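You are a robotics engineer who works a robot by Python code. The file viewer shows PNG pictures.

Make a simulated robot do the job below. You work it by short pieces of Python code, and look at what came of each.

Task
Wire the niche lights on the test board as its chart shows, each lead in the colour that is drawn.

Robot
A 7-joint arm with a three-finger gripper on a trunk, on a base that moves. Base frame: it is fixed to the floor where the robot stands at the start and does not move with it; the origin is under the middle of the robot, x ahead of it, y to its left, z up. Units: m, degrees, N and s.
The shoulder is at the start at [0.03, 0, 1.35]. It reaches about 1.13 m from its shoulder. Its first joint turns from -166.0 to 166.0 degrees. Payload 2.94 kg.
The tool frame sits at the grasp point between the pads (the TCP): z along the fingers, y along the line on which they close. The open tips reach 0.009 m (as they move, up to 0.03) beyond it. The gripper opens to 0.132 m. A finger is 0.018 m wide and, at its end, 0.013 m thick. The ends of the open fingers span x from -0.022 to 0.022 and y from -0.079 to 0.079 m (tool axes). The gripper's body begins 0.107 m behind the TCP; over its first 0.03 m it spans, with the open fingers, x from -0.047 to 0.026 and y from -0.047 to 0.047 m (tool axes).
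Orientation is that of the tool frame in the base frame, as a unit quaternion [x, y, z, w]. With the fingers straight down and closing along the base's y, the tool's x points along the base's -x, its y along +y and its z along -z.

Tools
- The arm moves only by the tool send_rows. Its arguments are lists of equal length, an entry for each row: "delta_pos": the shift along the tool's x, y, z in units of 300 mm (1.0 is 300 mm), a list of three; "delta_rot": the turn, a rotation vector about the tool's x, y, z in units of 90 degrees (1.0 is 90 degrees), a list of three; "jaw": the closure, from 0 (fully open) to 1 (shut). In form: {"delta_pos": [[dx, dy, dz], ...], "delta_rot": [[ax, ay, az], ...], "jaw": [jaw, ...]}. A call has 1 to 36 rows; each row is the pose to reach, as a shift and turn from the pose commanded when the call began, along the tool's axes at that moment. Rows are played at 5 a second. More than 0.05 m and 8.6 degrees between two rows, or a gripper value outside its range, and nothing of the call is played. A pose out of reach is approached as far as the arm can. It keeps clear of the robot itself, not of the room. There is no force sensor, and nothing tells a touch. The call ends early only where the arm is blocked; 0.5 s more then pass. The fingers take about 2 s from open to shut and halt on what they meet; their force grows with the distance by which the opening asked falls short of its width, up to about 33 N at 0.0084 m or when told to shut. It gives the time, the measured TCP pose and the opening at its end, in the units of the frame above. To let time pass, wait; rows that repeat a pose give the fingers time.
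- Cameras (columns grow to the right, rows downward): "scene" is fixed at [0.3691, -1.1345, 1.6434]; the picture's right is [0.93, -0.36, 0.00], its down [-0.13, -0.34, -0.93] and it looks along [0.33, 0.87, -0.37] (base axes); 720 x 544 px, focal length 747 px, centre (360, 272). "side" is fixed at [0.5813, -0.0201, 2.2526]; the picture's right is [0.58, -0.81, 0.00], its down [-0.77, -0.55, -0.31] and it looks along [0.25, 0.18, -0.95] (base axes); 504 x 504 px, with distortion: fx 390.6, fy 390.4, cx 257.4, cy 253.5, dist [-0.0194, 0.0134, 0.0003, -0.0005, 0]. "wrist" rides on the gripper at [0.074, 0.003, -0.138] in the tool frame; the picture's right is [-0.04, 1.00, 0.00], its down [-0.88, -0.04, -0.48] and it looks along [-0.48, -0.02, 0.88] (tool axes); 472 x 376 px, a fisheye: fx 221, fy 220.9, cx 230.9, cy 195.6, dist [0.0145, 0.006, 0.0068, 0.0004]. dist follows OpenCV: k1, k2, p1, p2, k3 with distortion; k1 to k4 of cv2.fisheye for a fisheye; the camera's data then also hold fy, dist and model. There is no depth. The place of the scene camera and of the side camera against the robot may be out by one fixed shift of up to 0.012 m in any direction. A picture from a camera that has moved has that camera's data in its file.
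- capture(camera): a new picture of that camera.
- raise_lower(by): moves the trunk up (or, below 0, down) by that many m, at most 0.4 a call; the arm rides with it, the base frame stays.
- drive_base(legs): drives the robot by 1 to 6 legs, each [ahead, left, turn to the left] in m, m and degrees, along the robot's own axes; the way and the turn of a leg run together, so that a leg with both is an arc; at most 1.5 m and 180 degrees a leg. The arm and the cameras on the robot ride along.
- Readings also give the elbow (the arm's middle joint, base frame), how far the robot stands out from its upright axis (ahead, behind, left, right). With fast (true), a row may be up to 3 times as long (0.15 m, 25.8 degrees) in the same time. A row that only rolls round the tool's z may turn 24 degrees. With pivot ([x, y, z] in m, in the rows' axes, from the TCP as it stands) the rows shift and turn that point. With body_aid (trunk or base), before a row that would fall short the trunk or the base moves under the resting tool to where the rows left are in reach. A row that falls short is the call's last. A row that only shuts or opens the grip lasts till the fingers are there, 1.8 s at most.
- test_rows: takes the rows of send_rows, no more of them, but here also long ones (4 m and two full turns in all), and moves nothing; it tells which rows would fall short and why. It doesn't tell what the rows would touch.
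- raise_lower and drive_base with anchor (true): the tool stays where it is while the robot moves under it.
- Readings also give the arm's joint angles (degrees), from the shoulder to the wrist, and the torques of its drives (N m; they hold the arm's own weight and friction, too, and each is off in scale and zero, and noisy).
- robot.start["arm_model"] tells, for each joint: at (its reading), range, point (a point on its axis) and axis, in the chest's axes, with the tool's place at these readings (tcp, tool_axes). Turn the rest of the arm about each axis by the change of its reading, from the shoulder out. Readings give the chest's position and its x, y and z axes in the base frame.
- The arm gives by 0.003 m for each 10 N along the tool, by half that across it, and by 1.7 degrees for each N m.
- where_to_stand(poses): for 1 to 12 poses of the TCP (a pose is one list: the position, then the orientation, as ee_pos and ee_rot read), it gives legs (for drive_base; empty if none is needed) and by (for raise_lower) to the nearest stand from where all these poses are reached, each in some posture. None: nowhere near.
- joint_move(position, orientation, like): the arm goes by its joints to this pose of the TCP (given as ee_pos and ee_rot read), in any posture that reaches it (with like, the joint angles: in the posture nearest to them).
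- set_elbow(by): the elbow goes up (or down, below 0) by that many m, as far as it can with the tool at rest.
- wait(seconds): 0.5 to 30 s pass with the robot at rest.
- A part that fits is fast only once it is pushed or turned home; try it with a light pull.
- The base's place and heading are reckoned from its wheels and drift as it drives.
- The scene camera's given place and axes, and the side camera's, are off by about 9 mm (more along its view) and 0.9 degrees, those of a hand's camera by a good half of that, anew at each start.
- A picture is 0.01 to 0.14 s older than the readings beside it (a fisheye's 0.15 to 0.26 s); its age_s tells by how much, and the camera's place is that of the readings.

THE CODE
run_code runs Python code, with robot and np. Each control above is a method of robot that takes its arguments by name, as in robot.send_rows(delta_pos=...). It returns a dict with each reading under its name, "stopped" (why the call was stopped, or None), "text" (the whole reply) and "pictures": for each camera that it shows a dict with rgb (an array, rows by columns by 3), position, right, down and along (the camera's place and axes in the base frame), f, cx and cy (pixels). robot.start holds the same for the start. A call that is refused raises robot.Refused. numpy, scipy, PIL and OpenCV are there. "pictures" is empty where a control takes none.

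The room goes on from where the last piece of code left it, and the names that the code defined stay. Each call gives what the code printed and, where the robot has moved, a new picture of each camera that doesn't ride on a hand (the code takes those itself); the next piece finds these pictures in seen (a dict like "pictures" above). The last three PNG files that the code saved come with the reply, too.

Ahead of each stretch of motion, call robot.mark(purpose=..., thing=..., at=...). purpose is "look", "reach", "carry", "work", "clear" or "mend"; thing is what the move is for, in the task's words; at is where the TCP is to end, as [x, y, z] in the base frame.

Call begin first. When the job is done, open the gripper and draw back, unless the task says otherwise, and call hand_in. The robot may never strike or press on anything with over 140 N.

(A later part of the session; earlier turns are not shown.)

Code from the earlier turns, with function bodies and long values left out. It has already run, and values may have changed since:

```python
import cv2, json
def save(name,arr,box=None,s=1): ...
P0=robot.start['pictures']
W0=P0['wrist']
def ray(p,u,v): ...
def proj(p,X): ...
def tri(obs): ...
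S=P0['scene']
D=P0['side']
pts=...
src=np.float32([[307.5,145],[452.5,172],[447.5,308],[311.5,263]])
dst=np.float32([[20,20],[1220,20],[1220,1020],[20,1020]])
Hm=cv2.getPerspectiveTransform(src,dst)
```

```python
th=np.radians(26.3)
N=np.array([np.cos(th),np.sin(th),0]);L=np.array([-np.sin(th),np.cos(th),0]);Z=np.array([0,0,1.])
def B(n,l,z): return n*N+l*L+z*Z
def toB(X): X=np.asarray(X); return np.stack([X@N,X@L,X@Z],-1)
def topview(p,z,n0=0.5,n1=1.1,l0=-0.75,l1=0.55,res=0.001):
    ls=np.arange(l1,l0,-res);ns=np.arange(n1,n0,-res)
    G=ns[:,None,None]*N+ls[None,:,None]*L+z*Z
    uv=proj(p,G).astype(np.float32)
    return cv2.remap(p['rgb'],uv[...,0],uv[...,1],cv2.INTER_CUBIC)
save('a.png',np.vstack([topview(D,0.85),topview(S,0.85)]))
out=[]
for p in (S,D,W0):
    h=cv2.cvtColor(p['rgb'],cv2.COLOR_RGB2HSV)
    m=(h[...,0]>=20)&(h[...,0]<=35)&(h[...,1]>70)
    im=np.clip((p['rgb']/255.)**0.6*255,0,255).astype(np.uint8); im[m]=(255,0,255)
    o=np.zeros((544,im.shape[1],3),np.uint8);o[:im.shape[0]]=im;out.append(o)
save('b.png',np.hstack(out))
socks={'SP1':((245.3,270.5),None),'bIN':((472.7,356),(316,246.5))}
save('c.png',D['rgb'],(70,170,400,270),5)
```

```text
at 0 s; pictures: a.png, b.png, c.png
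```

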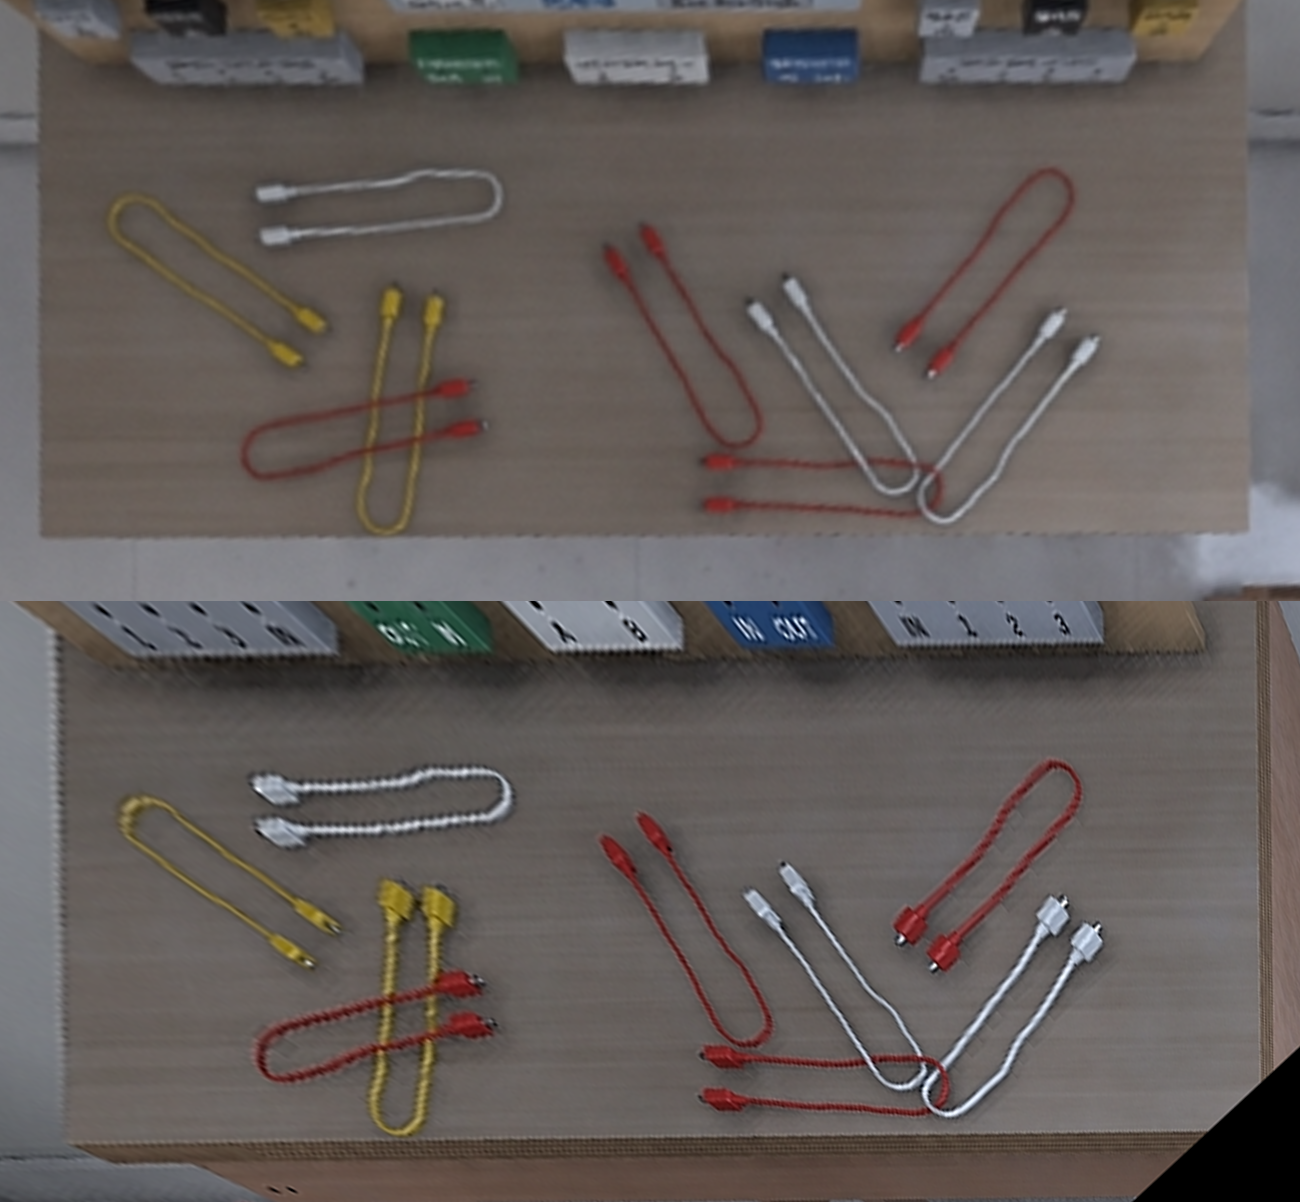

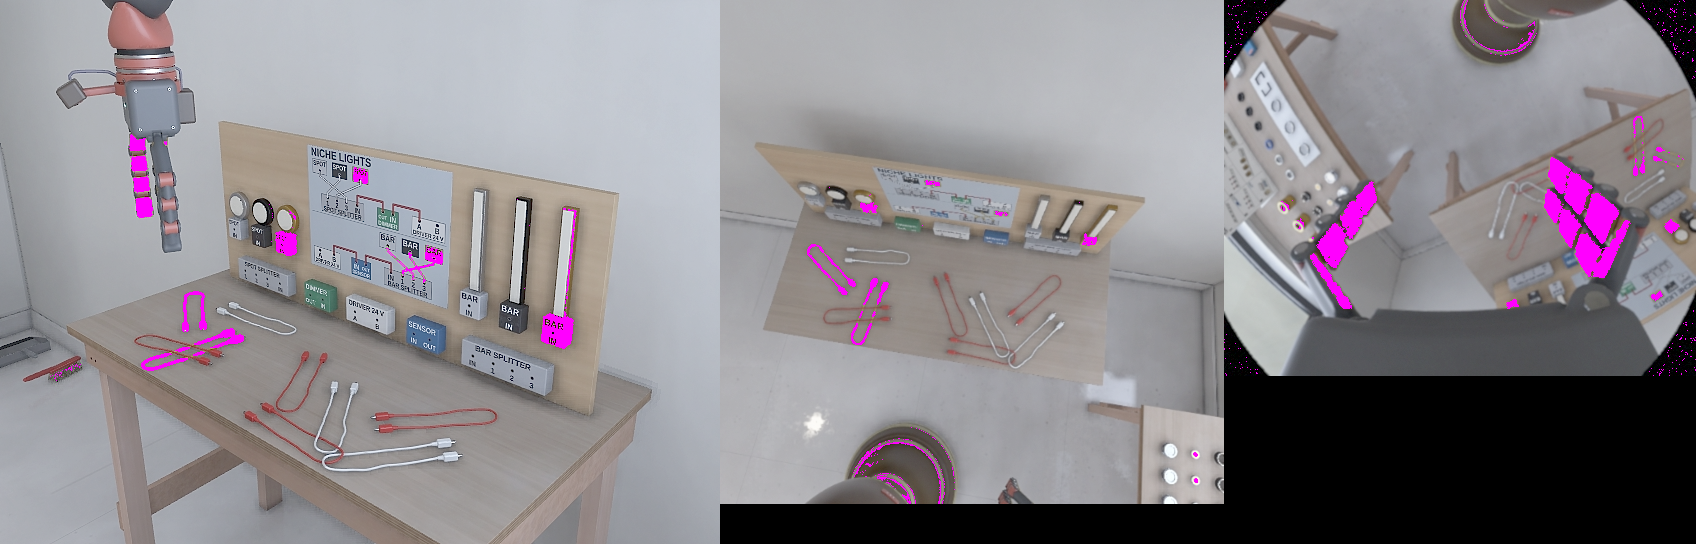

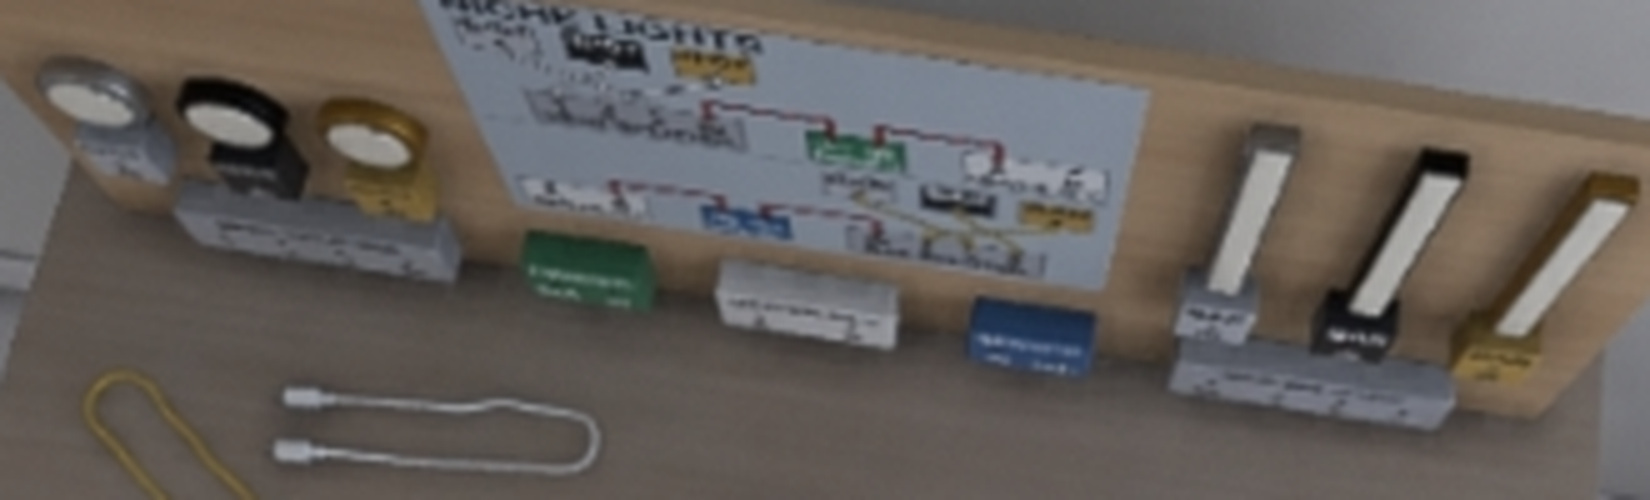

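```python
import time
from scipy.spatial.transform import Rotation as Ro, Slerp, RotationSpline
from scipy.interpolate import CubicSpline, PchipInterpolator
class St: pass
st=St(); st.p=np.array(robot.start['ee_pos']); st.R=Ro.from_quat(robot.start['ee_rot']); st.jaw=0.; st.last=robot.start
def ori(az,tilt,roll=0):
    # az: azimuth (deg, base) of the tool's -x (the plug's pin direction); tilt: fingers lean forward along az
    R0=Ro.from_matrix(np.array([[-1,0,0],[0,1,0],[0,0,-1.]]).T)
    return Ro.from_euler('z',az,degrees=True)*Ro.from_euler('x',roll,degrees=True)*Ro.from_euler('y',-tilt,degrees=True)*R0
def mkrows(ps,Rs,js,p0=None,R0=None):
    p0=st.p if p0 is None else p0; R0=st.R if R0 is None else R0
    return dict(delta_pos=[(R0.inv().apply(p-p0)/0.3).tolist() for p in ps],
      delta_rot=[((R0.inv()*R).as_rotvec(degrees=True)/90).tolist() for R in Rs],jaw=[float(j) for j in js])
def plan(wps,v=0.04,w=7.5,nmin=2,p0=None,R0=None,j0=None):
    # smooth path through waypoints (p,R,jaw), eased at both ends
    P=[st.p if p0 is None else p0]+[np.array(x[0],float) for x in wps]; R=[st.R if R0 is None else R0]+[x[1] for x in wps]; J=[st.jaw if j0 is None else j0]
    for x in wps: J.append(J[-1] if len(x)<3 or x[2] is None else x[2])
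    c=[0]
    for i in range(1,len(P)):
        c.append(c[-1]+max(np.linalg.norm(P[i]-P[i-1])/v,np.degrees((R[i-1].inv()*R[i]).magnitude())/w,0.3))
    c=np.array(c); fp=PchipInterpolator(c,np.array(P)); fr=Slerp(c,Ro.concatenate(R))
    n=max(nmin,int(np.ceil(c[-1])))
    while True:
        k=np.arange(n)+0.5; sp=np.minimum(1,np.minimum(k,n-k)/2.5); s=np.cumsum(sp)/sp.sum()*c[-1]; s[-1]=c[-1]; s=np.minimum(s,c[-1])
        ps=fp(s); Rs=[fr(x) for x in s]
        dp=np.linalg.norm(np.diff(np.vstack([P[0],ps]),axis=0),axis=1).max()
        RR=[R[0]]+Rs; dr=max(np.degrees((RR[i].inv()*RR[i+1]).magnitude()) for i in range(n))
        if dp<=min(0.049,v*1.2) and dr<=min(8.4,w*1.12): break
        n+=1
    return list(ps),Rs,list(np.interp(s,c,J))
def play(ps,Rs,js,**kw):
    for i in range(0,len(ps),36):
        r=robot.send_rows(**mkrows(ps[i:i+36],Rs[i:i+36],js[i:i+36]),**kw)
        k=min(i+36,len(ps))-1
        st.p=np.array(ps[k]);st.R=Rs[k];st.jaw=js[k];st.last=r
        if r['stopped']:
            print('STOPPED',r['text']); st.p=np.array(r['ee_pos']);st.R=Ro.from_quat(r['ee_rot']);break
    return r
def go(wps,**kw): return play(*plan(wps,**kw))
def rep(r=None):
    r=r or st.last
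    e=Ro.from_quat(r['ee_rot'])*st.R.inv()
    print('t',r['time'],'pos',r['ee_pos'],'err mm',np.round((np.array(r['ee_pos'])-st.p)*1000,1),'rot err',np.round(e.as_rotvec(degrees=True),2),'w',r['gripper_width'],'q',r['joint angles'],'chest',r['chest position'])
def wr(): return robot.capture(camera='wrist')['pictures']['wrist']
pl=plan([(np.array([0.40,-0.42,1.42]),ori(-105,28),0)])
print(len(pl[0]),robot.test_rows(**mkrows(*pl))['text'])
```

```text
16 every row is in reach
at 0 s; pictures: scene, side
```

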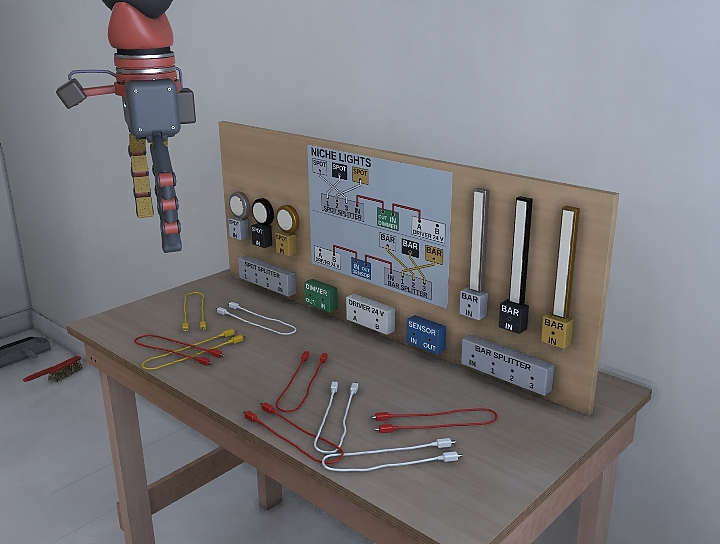

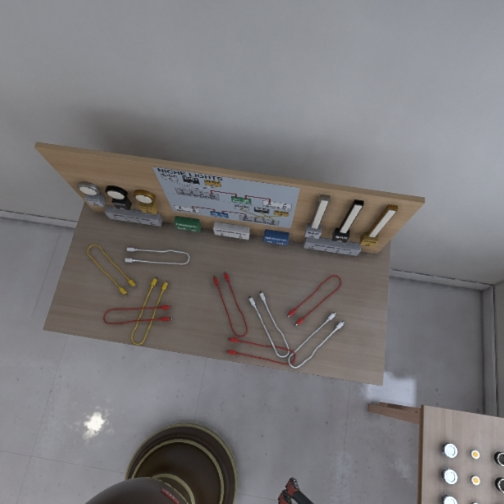

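```python
robot.mark(purpose='look',thing='third yellow lead',at=[0.40,-0.42,1.42])
r=play(*pl);rep()
W1=wr();save('a.png',W1['rgb'],None,3)
```

```text
t 4.4 pos [0.3997, -0.4166, 1.422] err mm [-0.3  3.4  2. ] rot err [ 0.27  0.07 -0.02] w 0.1321 q [36.7, -6.5, 27.3, 89.6, -29.4, 61.8, 80.5] chest [0.0029, -0.0017, 1.3492]
at 4 s; pictures: scene, side, a.png
```

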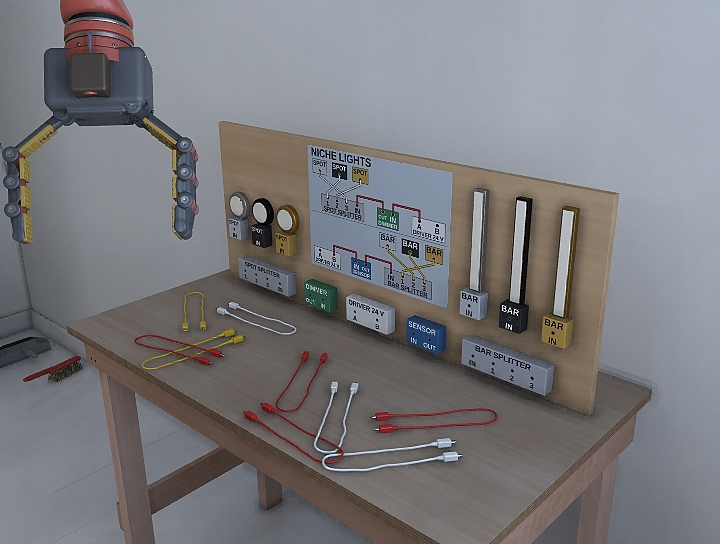

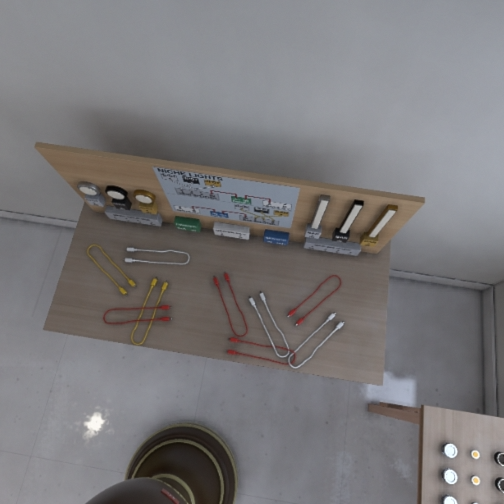

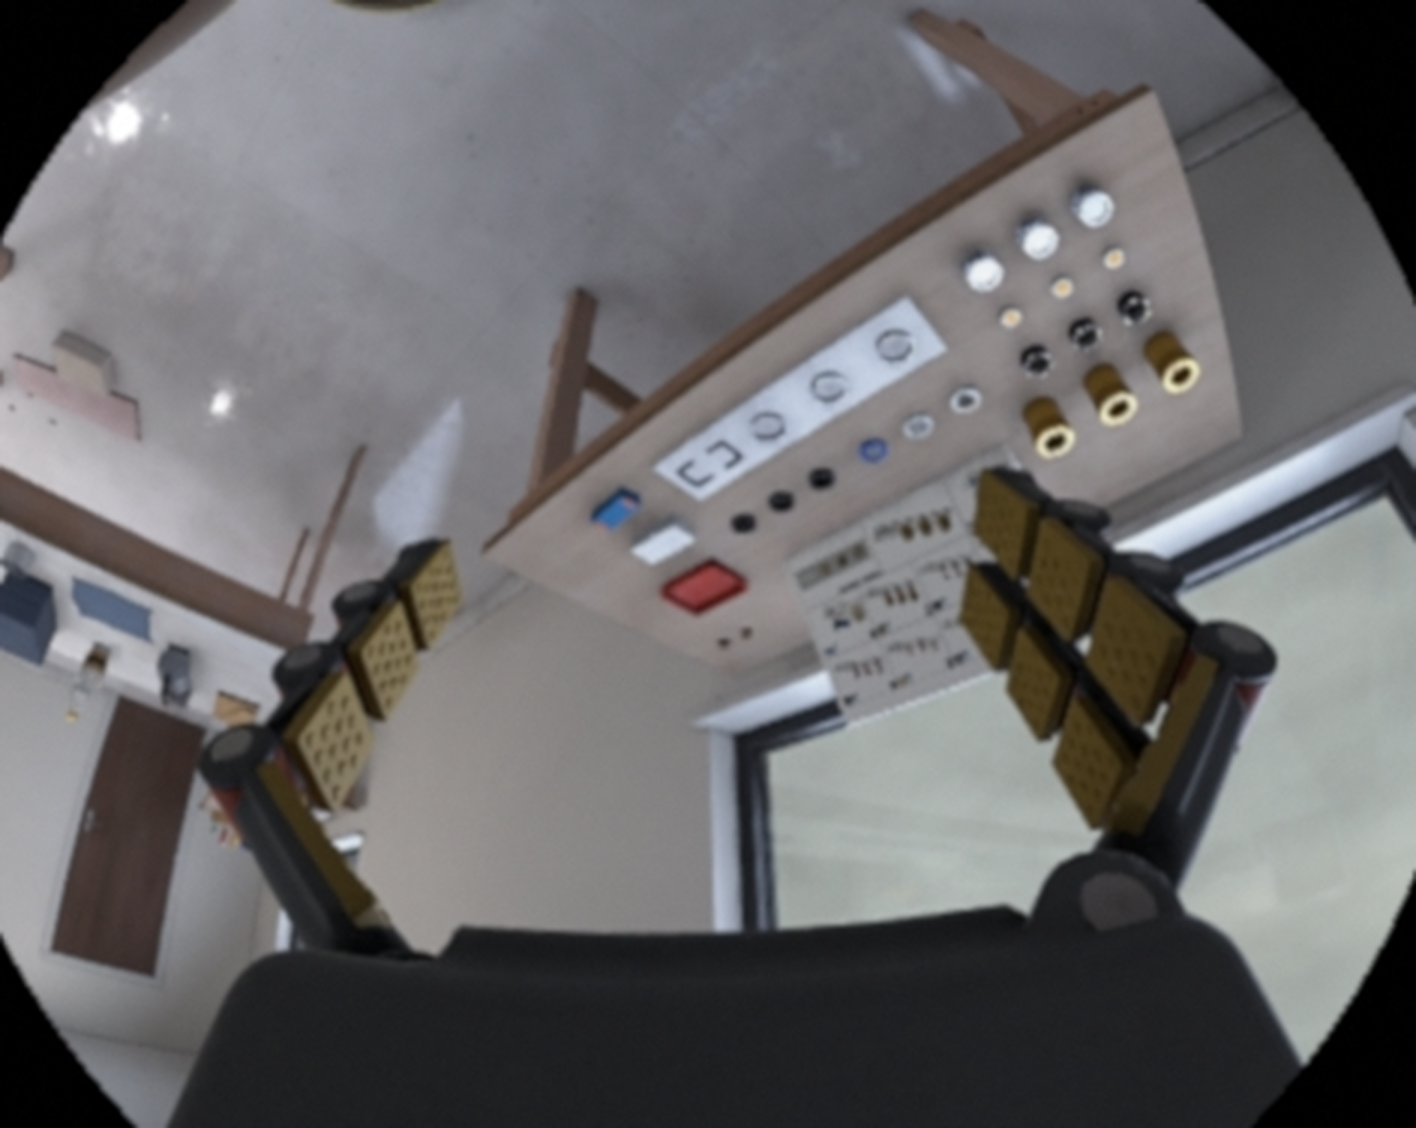

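```python
def view(p,target_uv,fov=50,size=900,up=(0,0,1)):
    o,d=ray(p,*target_uv); r=np.cross(d,up); r/=np.linalg.norm(r); dn=np.cross(d,r)
    t=np.linspace(-1,1,size)*np.tan(np.radians(fov/2))
    G=o+d+t[None,:,None]*r+t[:,None,None]*dn
    uv=proj(p,G).astype(np.float32); return cv2.remap(p['rgb'],uv[...,0],uv[...,1],cv2.INTER_CUBIC)
save('a.png',view(W1,(50,215),60,1100))
save('b.png',seen['scene']['rgb'],(0,0,220,270),4)
print(robot.test_rows(delta_pos=[[0,0,0]],delta_rot=[[0,0,0]],jaw=[0])['text'])
print(st.last['text'])
```

```text
every row is in reach
time: 4.4
ee_pos: [0.3997, -0.4166, 1.422]
ee_rot: [0.77, 0.591, -0.191, 0.145]
gripper_width: 0.1321
joint angles: [36.7, -6.5, 27.3, 89.6, -29.4, 61.8, 80.5]
joint torques: [0.25, -24.94, -31.15, -13.74, -0.83, -0.2, 0.05]
elbow: [0.1055, -0.0557, 1.7666]
joints allow a turn about the tool's z of: [90.0, -250.0]
trunk travel left (down, up): [-0.414, 0.126]
robot x, y, heading: [-0.0001, 0.0021, 0.3]
stands out: [0.497, 0.27, 0.271, 0.46]
chest position: [0.0029, -0.0017, 1.3492]
chest axes: [[1.0, 0.0, -0.0026], [0.0, 1.0, 0.0009], [0.0026, -0.0009, 1.0]]
at 4 s; pictures: scene, side, a.png, b.png
```

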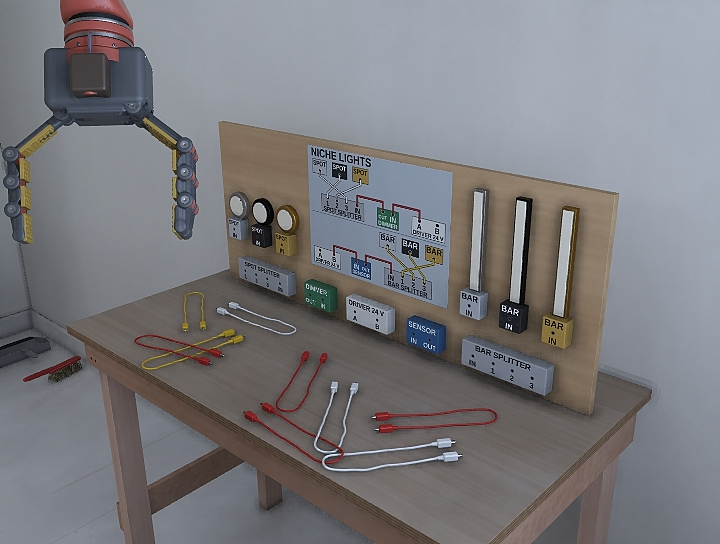

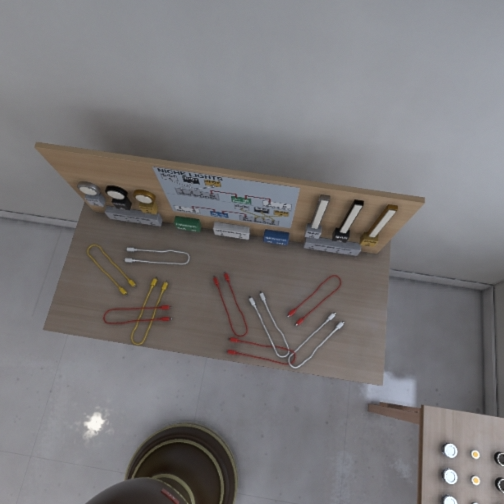

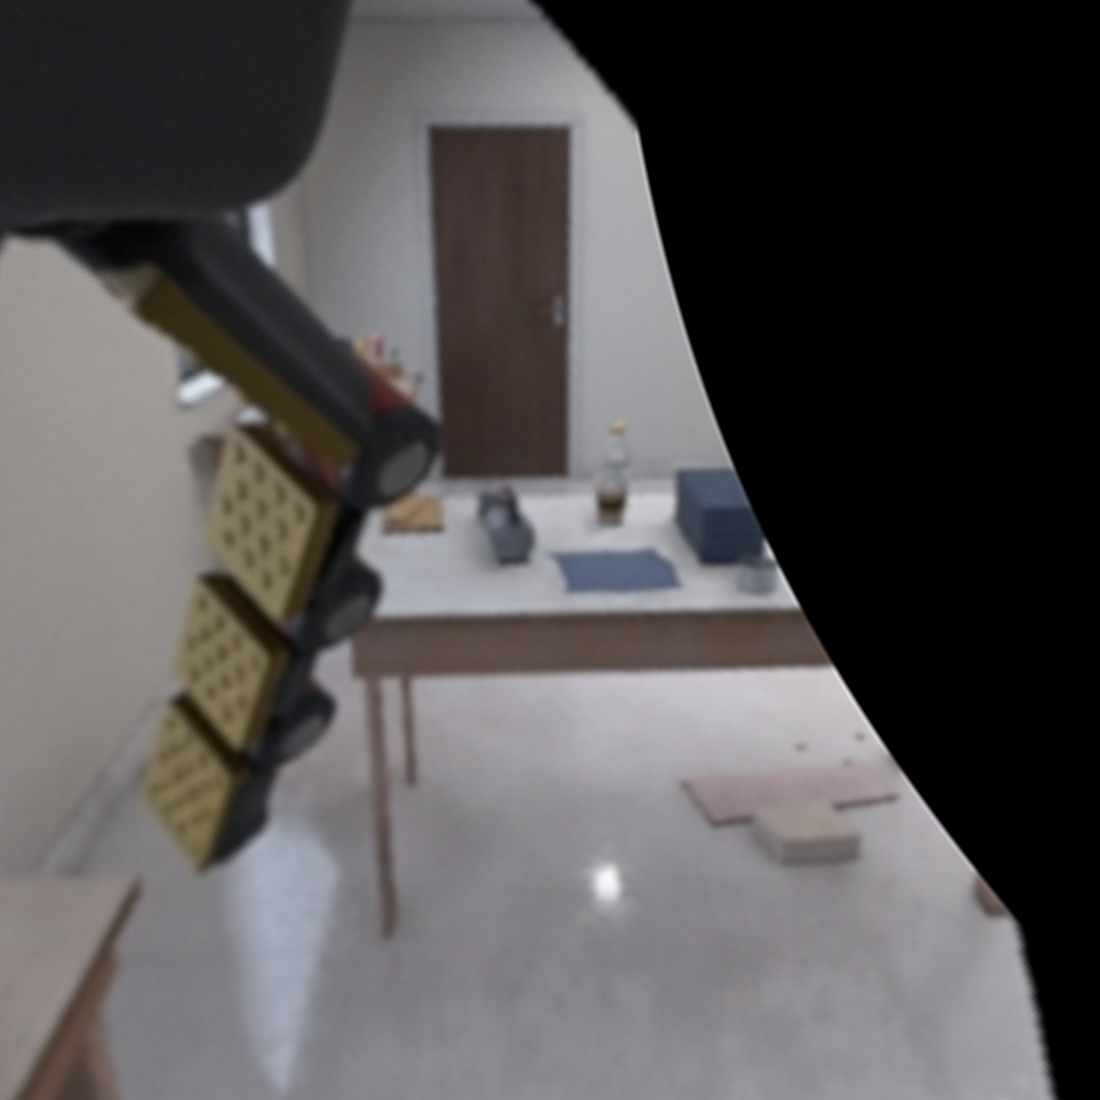

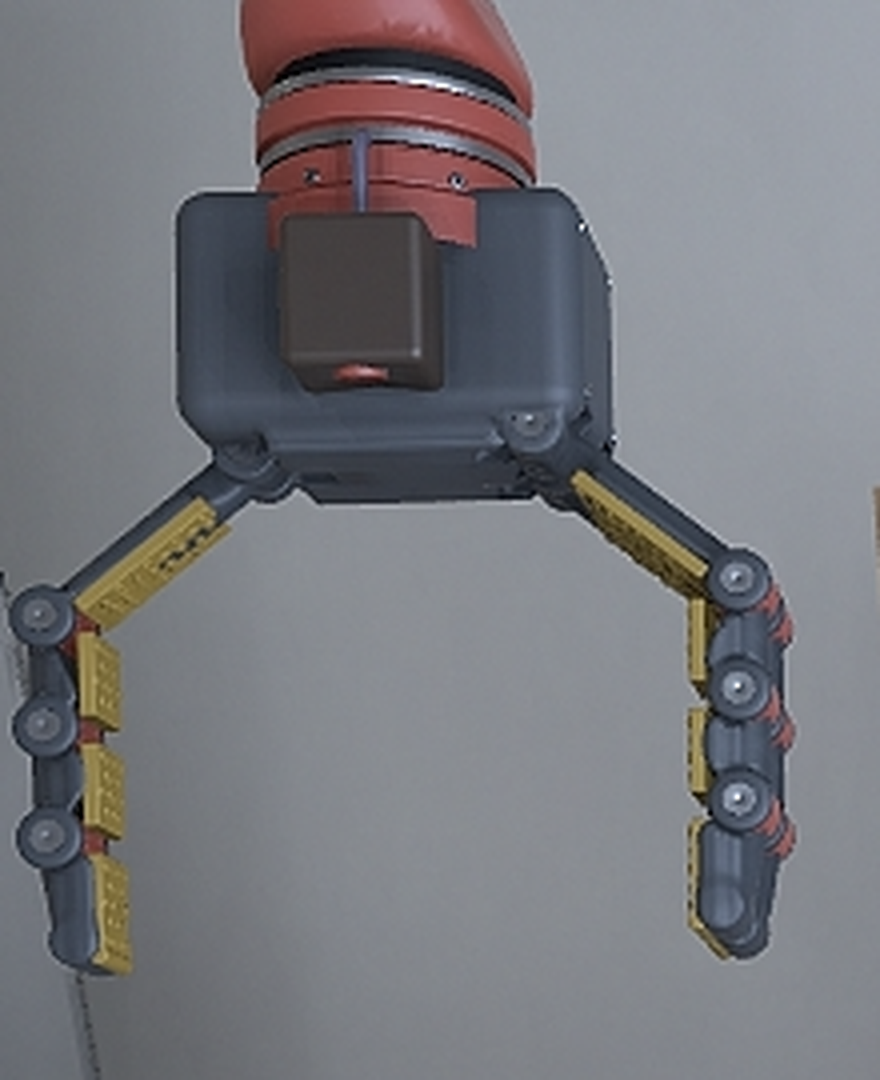

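```python
def onplane(p,u,v,nrm,c):
    o,d=ray(p,u,v); return o+d*(c-o@nrm)/(d@nrm)
for k,(a,b) in {'A':((355,311.7),(222.6,234)),'B':((377,320),(240.6,236)),'barSil':((469,305.5),(312,235.5)),'chart':((447.5,308),(291.5,227.5))}.items():
    X,e=tri([(S,*a),(D,*b)]);print(k,toB(X),e)
def faceview(p,n,l0=-0.7,l1=0.5,z0=0.82,z1=1.15,res=0.0008):
    ls=np.arange(l1,l0,-res);zs=np.arange(z1,z0,-res)
    G=n*N+ls[None,:,None]*L+zs[:,None,None]*Z
    uv=proj(p,G).astype(np.float32); return cv2.remap(p['rgb'],uv[...,0],uv[...,1],cv2.INTER_CUBIC)
save('a.png',np.vstack([faceview(S,1.008),faceview(D,1.008)]))
save('b.png',S['rgb'],(420,430,470,470),20)
save('c.png',S['rgb'],(230,395,290,435),20)
```

```text
A [ 1.0063 -0.0677  0.9044] [0.0036, 0.0036]
B [ 1.0098 -0.1345  0.9027] [0.0036, 0.0036]
barSil [ 1.0099 -0.3857  1.0151] [0.0044, 0.0044]
chart [ 1.0413 -0.3125  0.9775] [0.0019, 0.0019]
at 4 s; pictures: a.png, b.png, c.png
```

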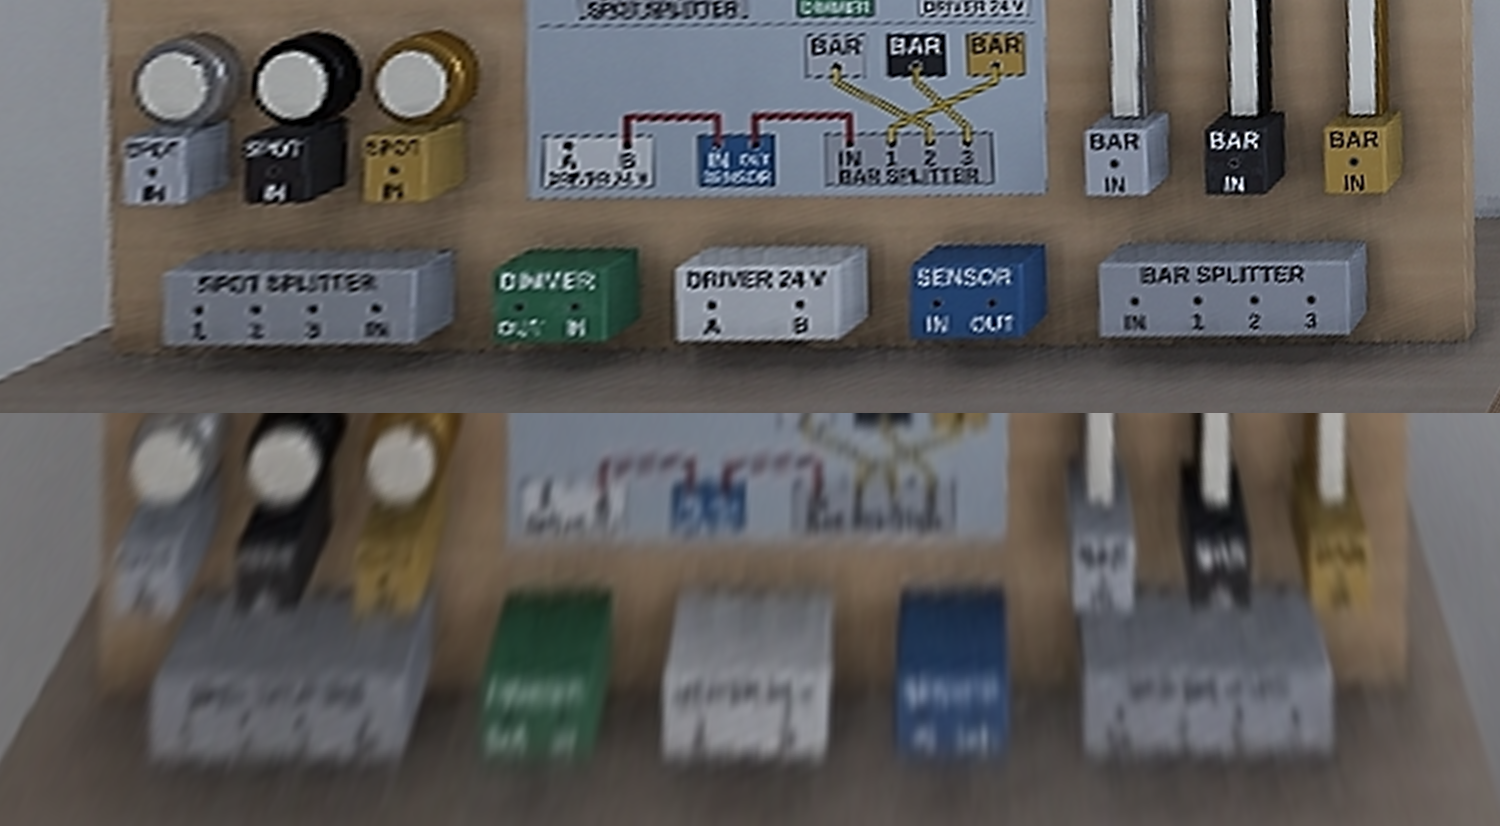

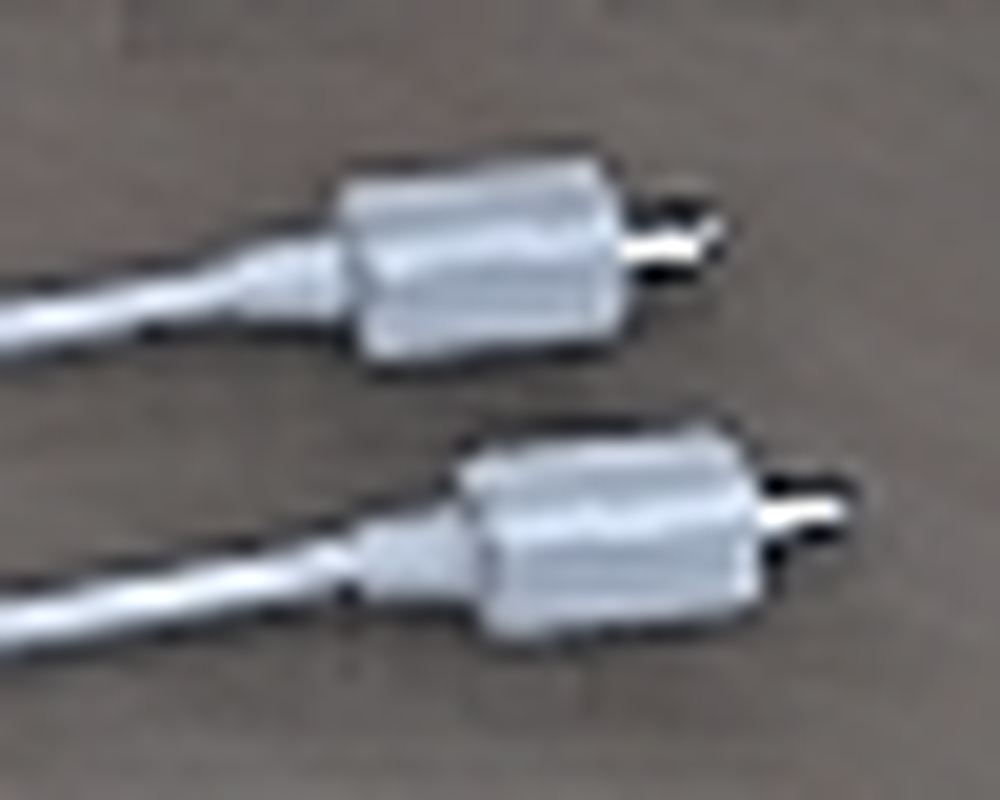

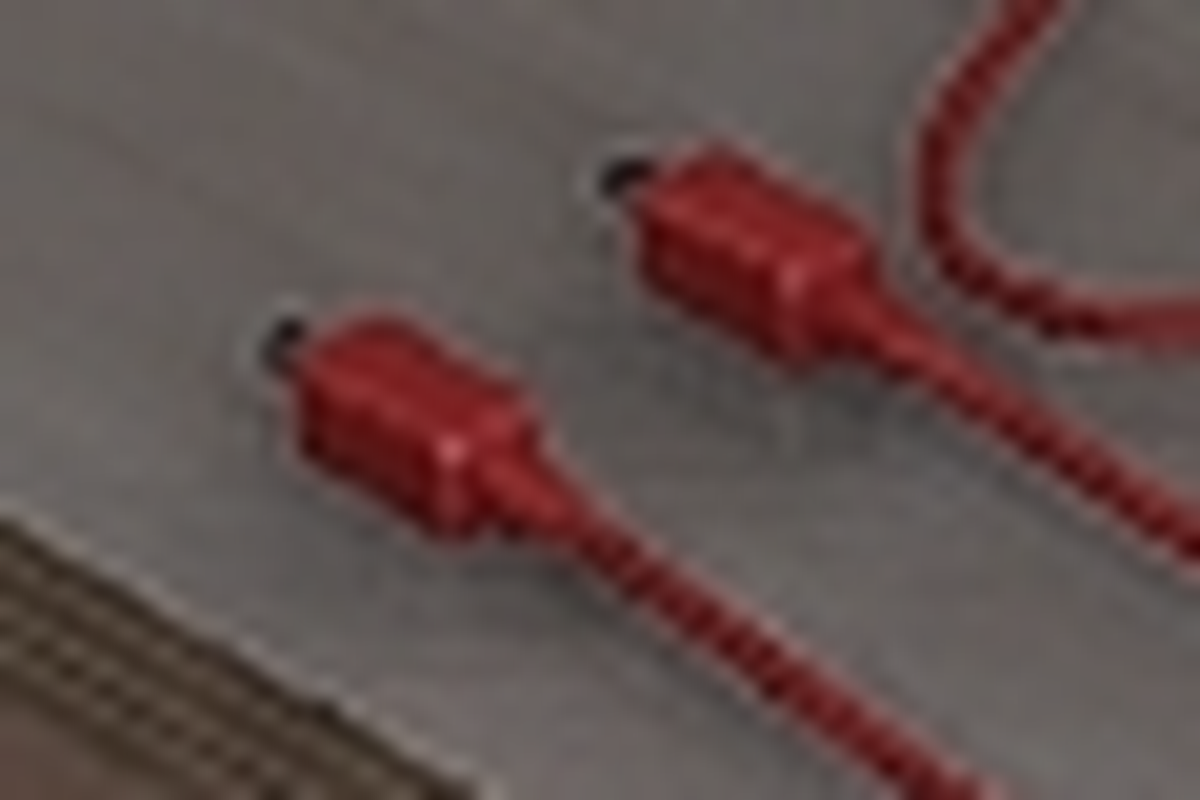

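```python
S2=seen['scene']
avg=np.mean([robot.capture(camera='scene')['pictures']['scene']['rgb'].astype(float) for _ in range(4)],0).astype(np.uint8)
save('a.png',avg,(300,425,370,480),18)
save('b.png',avg,(130,320,250,378),11)
save('c.png',S['rgb'],(40,0,220,260),5)
```

```text
at 4 s; pictures: a.png, b.png, c.png
```

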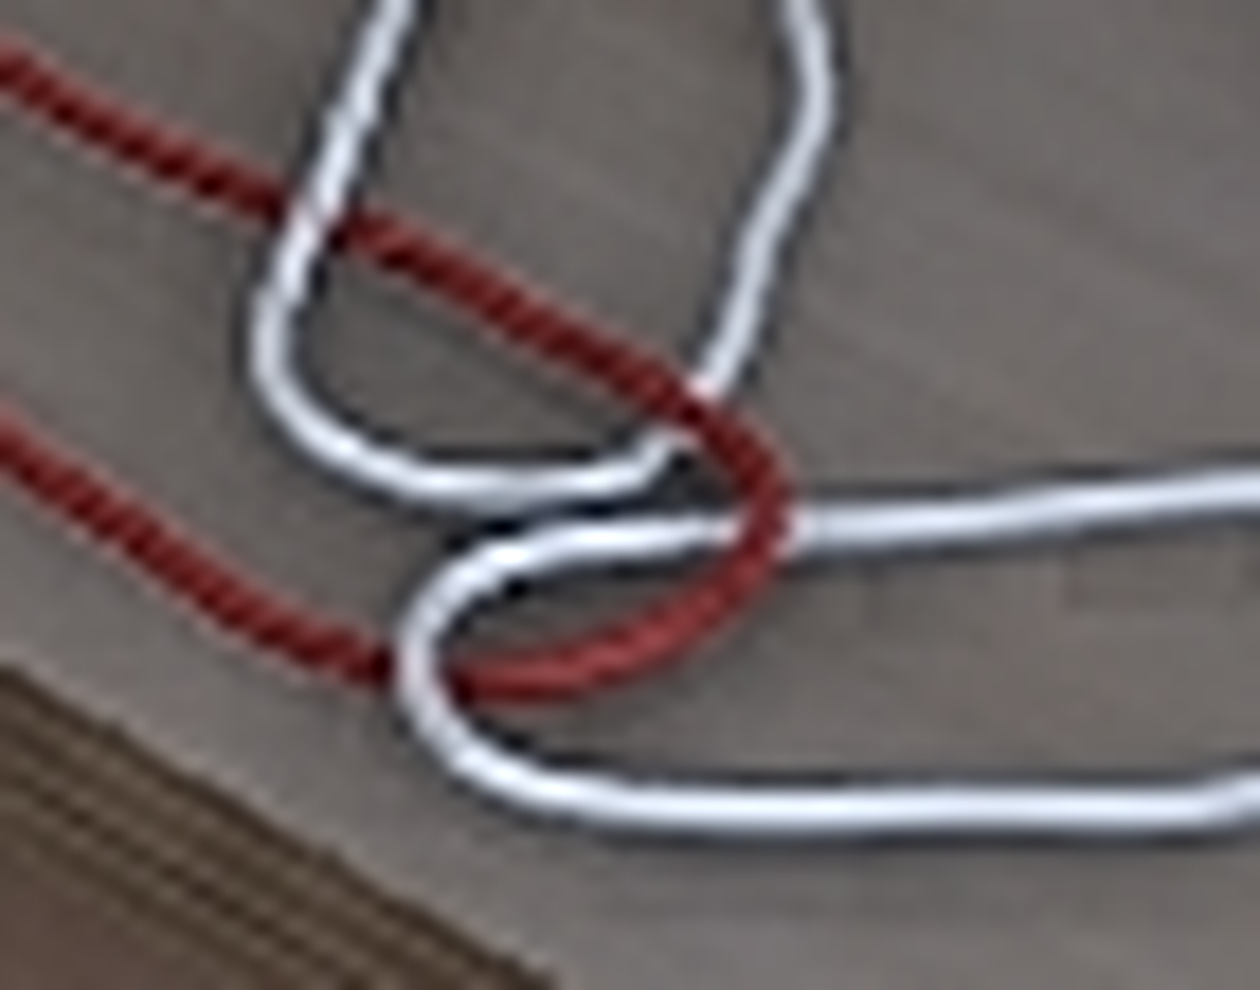

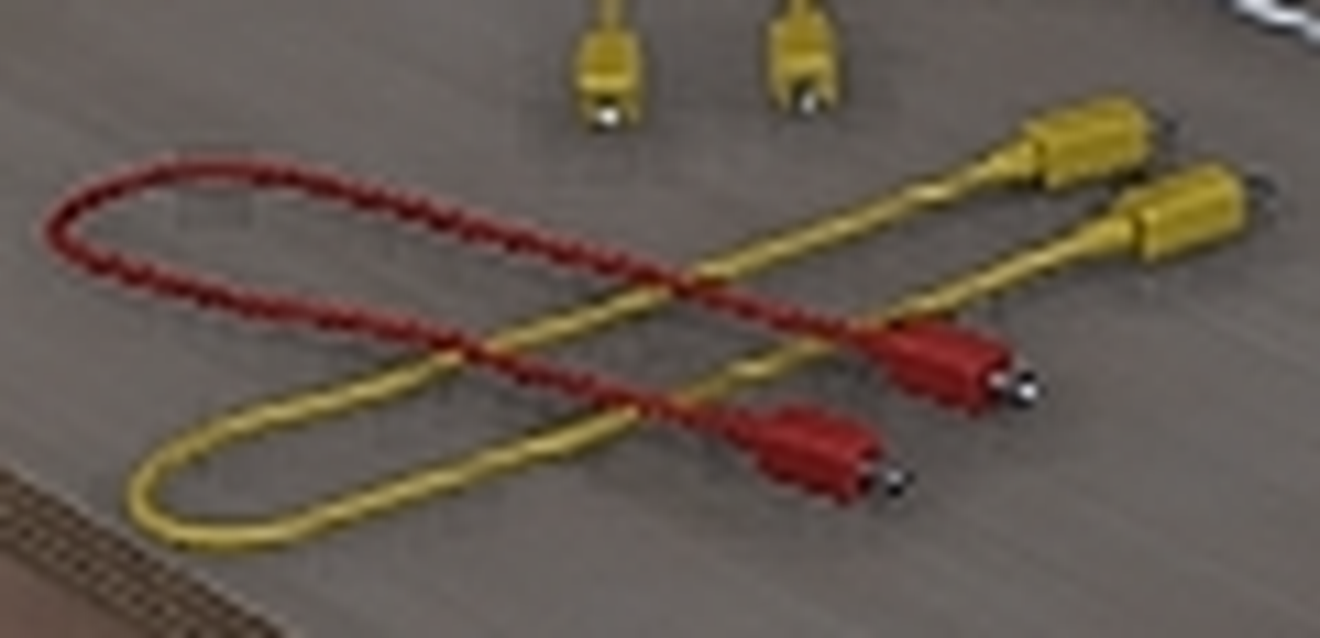

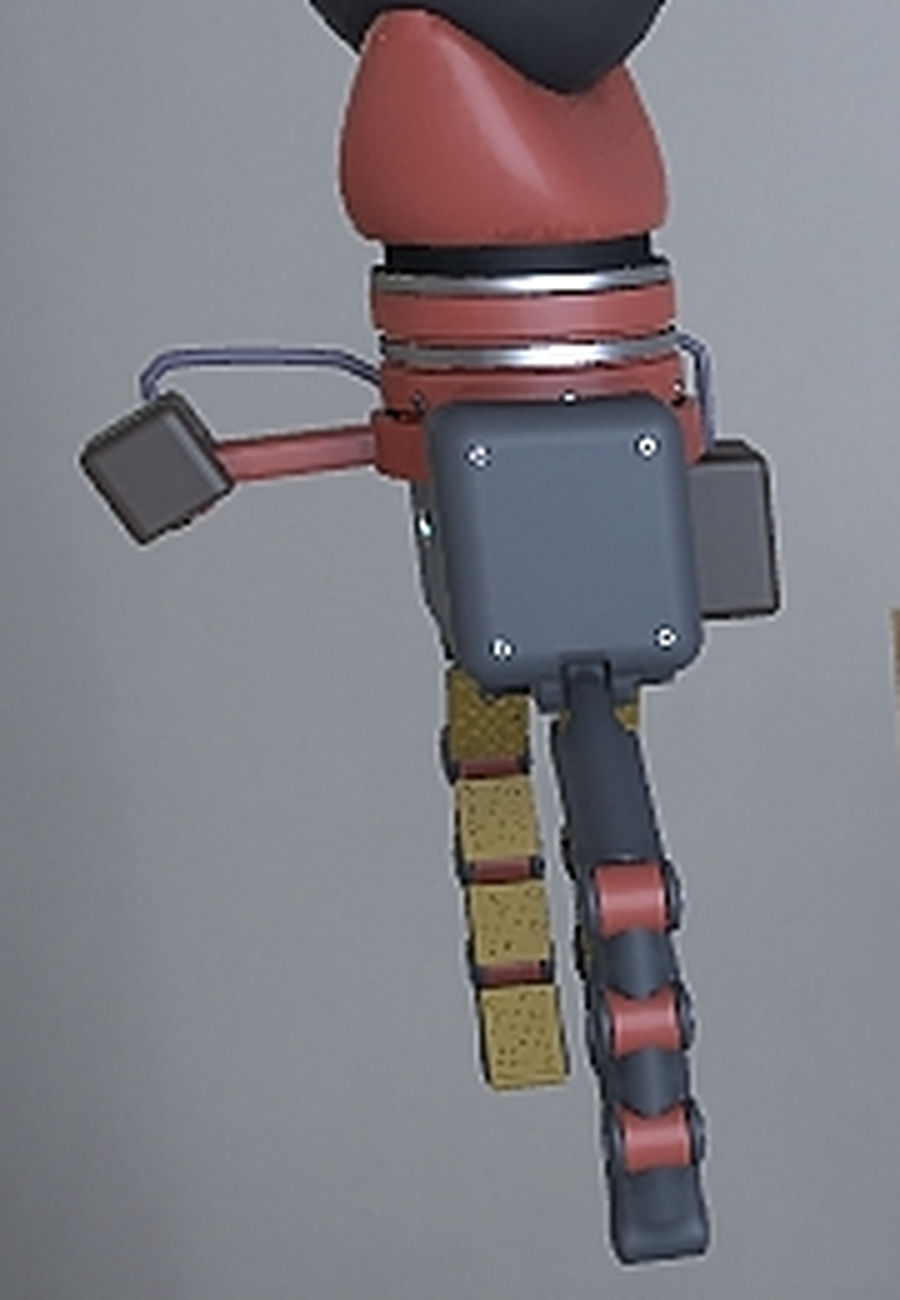

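```python
for uv in [(440,278),(400,271),(30,215),(70,222)]: print('wall base',toB(onplane(D,*uv,Z,0.0)), toB(onplane(D,*uv,Z,0.06)))
print('table BR',toB(onplane(S,651,390,Z,0.845)))
AZ=26.3
def pose(p,R): return list(map(float,p))+list(map(float,R.as_quat()))
ps=[pose(B(0.985,l,z),ori(AZ,8)) for l,z in [(0.378,1.04),(-0.583,1.04),(0.341,0.93),(-0.549,0.93)]]+[pose(B(0.595,-0.17,0.87),ori(AZ+90,8))]
print(robot.where_to_stand(poses=ps))
```

```text
wall base [ 1.2658 -1.2579  0.    ] [ 1.2458 -1.2318  0.06  ]
wall base [ 1.2709 -1.0188  0.    ] [ 1.2507 -0.999   0.06  ]
wall base [1.2646 1.2987 0.    ] [1.2446 1.2568 0.06  ]
wall base [1.2591 1.0337 0.    ] [1.2392 0.9989 0.06  ]
table BR [ 1.2376 -0.7012  0.845 ]
{'stopped': None, 'text': 'legs: [[0.375, 0.15, 0.0]]\nby: 0.1', 'legs': [[0.375, 0.15, 0.0]], 'by': 0.1, 'pictures': {}}
at 4 s; pictures: scene, side
```

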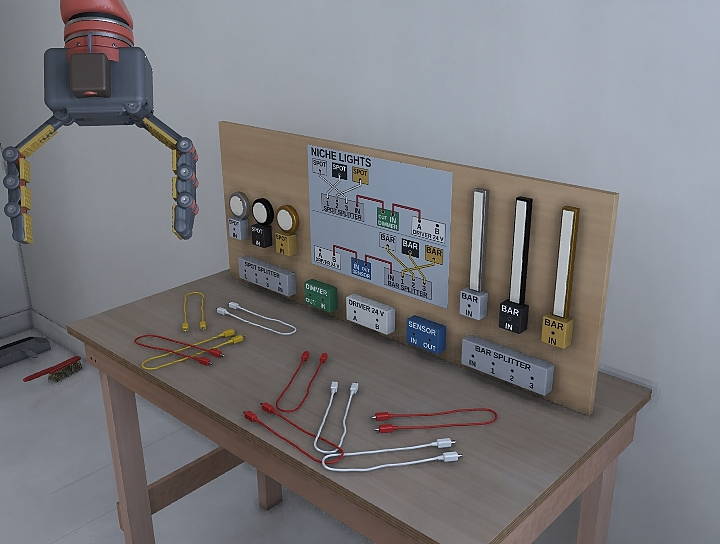

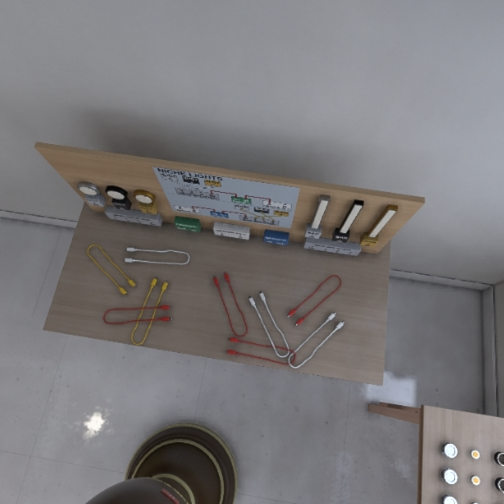

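```python
am=robot.start['arm_model']
def fk(q):
    T=np.eye(4);pts=[]
    for i in range(7):
        a=np.array(am['axis'][i]);a=a/np.linalg.norm(a);p=np.array(am['point'][i])
        pts.append(T[:3,:3]@p+T[:3,3])
        R=Ro.from_rotvec(a*np.radians(q[i]-am['at'][i])).as_matrix();M=np.eye(4);M[:3,:3]=R;M[:3,3]=p-R@p;T=T@M
    return T[:3,:3]@np.array(am['tcp'])+T[:3,3], Ro.from_matrix(T[:3,:3]@np.array(am['tool_axes']).T), np.array(pts)
from scipy.optimize import least_squares
lo,hi=np.array(am['range']).T
def ik(p,R,q0):
    def f(q):
        a,b,_=fk(q); return np.r_[(a-p)*1000,(b*R.inv()).as_rotvec()*300,(q-q0)*0.002]
    s=least_squares(f,np.clip(q0,lo+1,hi-1),bounds=(lo,hi)); return s.x,np.linalg.norm(s.fun[:6])
tg=[(B(0.975,l,z),ori(AZ,8)) for l,z in [(0.378,1.04),(-0.583,1.04),(0.341,0.93),(-0.549,0.93)]]+[(B(0.595,-0.17,0.875),ori(AZ+90,8)),(B(0.638,-0.17,0.875),ori(AZ+90,8))]
for bn in (0.27,0.30,0.33):
    sh=B(bn+0.03,-0.103,0)-np.array([0.03,0,0]); print('base',sh)
    for p,R in tg:
        q,e=ik(p-sh-np.array([0.004,0,1.349]),R,np.array([-26,20,20,80,0,60,0.]))
        mid=(np.array([0.55,0.15,1.15]),ori(AZ,8))
        t=robot.test_rows(**mkrows([mid[0],p-sh],[mid[1],R],[0,0]))['text']
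        print(np.round(q),round(e,1),t[:230])
```

```text
base [0.2846 0.0406 0.    ]
[-63.  61.  13.  47.  -6.  53.  40.] 0.0 every row is in reach
[ 11.  61.  13.  47.   6.  53. -40.] 0.0 every row is in reach
[-61.  67.  16.  47.  -6.  44.  39.] 0.0 every row is in reach
[  9.  67.  16.  47.   7.  44. -39.] 0.0 every row is in reach
[ -7.  27.  52. 109. -57.  -9. -53.] 0.0 would fall short: row 2 (row 2: joint 3, 7 at its end (1 is at the shoulder); short by 0.13 m and 97.0 degrees; another posture of the arm reaches the last pose; with body_aid the robot looks for a place from which the rows are in
[ -9.  37.  36. 113. -62.  -9. -46.] 0.0 would fall short: row 2 (row 2: joint 3, 7 at its end (1 is at the shoulder); short by 0.12 m and 97.0 degrees; another posture of the arm reaches the last pose; with body_aid the robot looks for a place from which the rows are in
base [0.3115 0.0539 0.    ]
[-65.  56.  16.  52.  -6.  49.  42.] 0.0 every row is in reach
[ 12.  56.  16.  52.   7.  50. -42.] 0.0 every row is in reach
[-62.  62.  20.  52.  -7.  40.  41.] 0.0 every row is in reach
[ 10.  62.  19.  52.   7.  41. -42.] 0.0 every row is in reach
[ -5.  20.  61. 107. -55.  -9. -58.] 0.0 would fall short: row 2 (row 2: joint 3, 7 at its end (1 is at the shoulder); short by 0.137 m and 97.0 degrees; another posture of the arm reaches the last pose; with body_aid the robot looks for a place from which the rows are i
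[ -7.  30.  47. 111. -58.  -9. -51.] 0.0 would fall short: row 2 (row 2: joint 3, 7 at its end (1 is at the shoulder); short by 0.127 m and 97.0 degrees; another posture of the arm reaches the last pose; with body_aid the robot looks for a place from which the rows are i
base [0.3384 0.0672 0.    ]
[-66.  51.  19.  57.  -7.  46.  44.] 0.0 every row is in reach
[ 13.  52.  19.  57.   7.  46. -44.] 0.0 every row is in reach
[-64.  57.  23.  57.  -8.  37.  44.] 0.0 every row is in reach
[ 11.  58.  23.  56.   8.  37. -44.] 0.0 every row is in reach
[ -2.  14.  69. 106. -53.  -9. -61.] 0.0 would fall short: row 2 (row 2: joint 3, 7 at its end (1 is at the shoulder); short by 0.145 m and 97.0 degrees; another posture of the arm reaches the last pose; with body_aid the robot looks for a place from which the rows are i
[ -6.  23.  57. 108. -55.  -9. -56.] 0.0 would fall short: row 2 (row 2: joint 3, 7 at its end (1 is at the shoulder); short by 0.134 m and 97.0 degrees; another posture of the arm reaches the last pose; with body_aid the robot looks for a place from which the rows are i
at 4 s; pictures: scene, side
```

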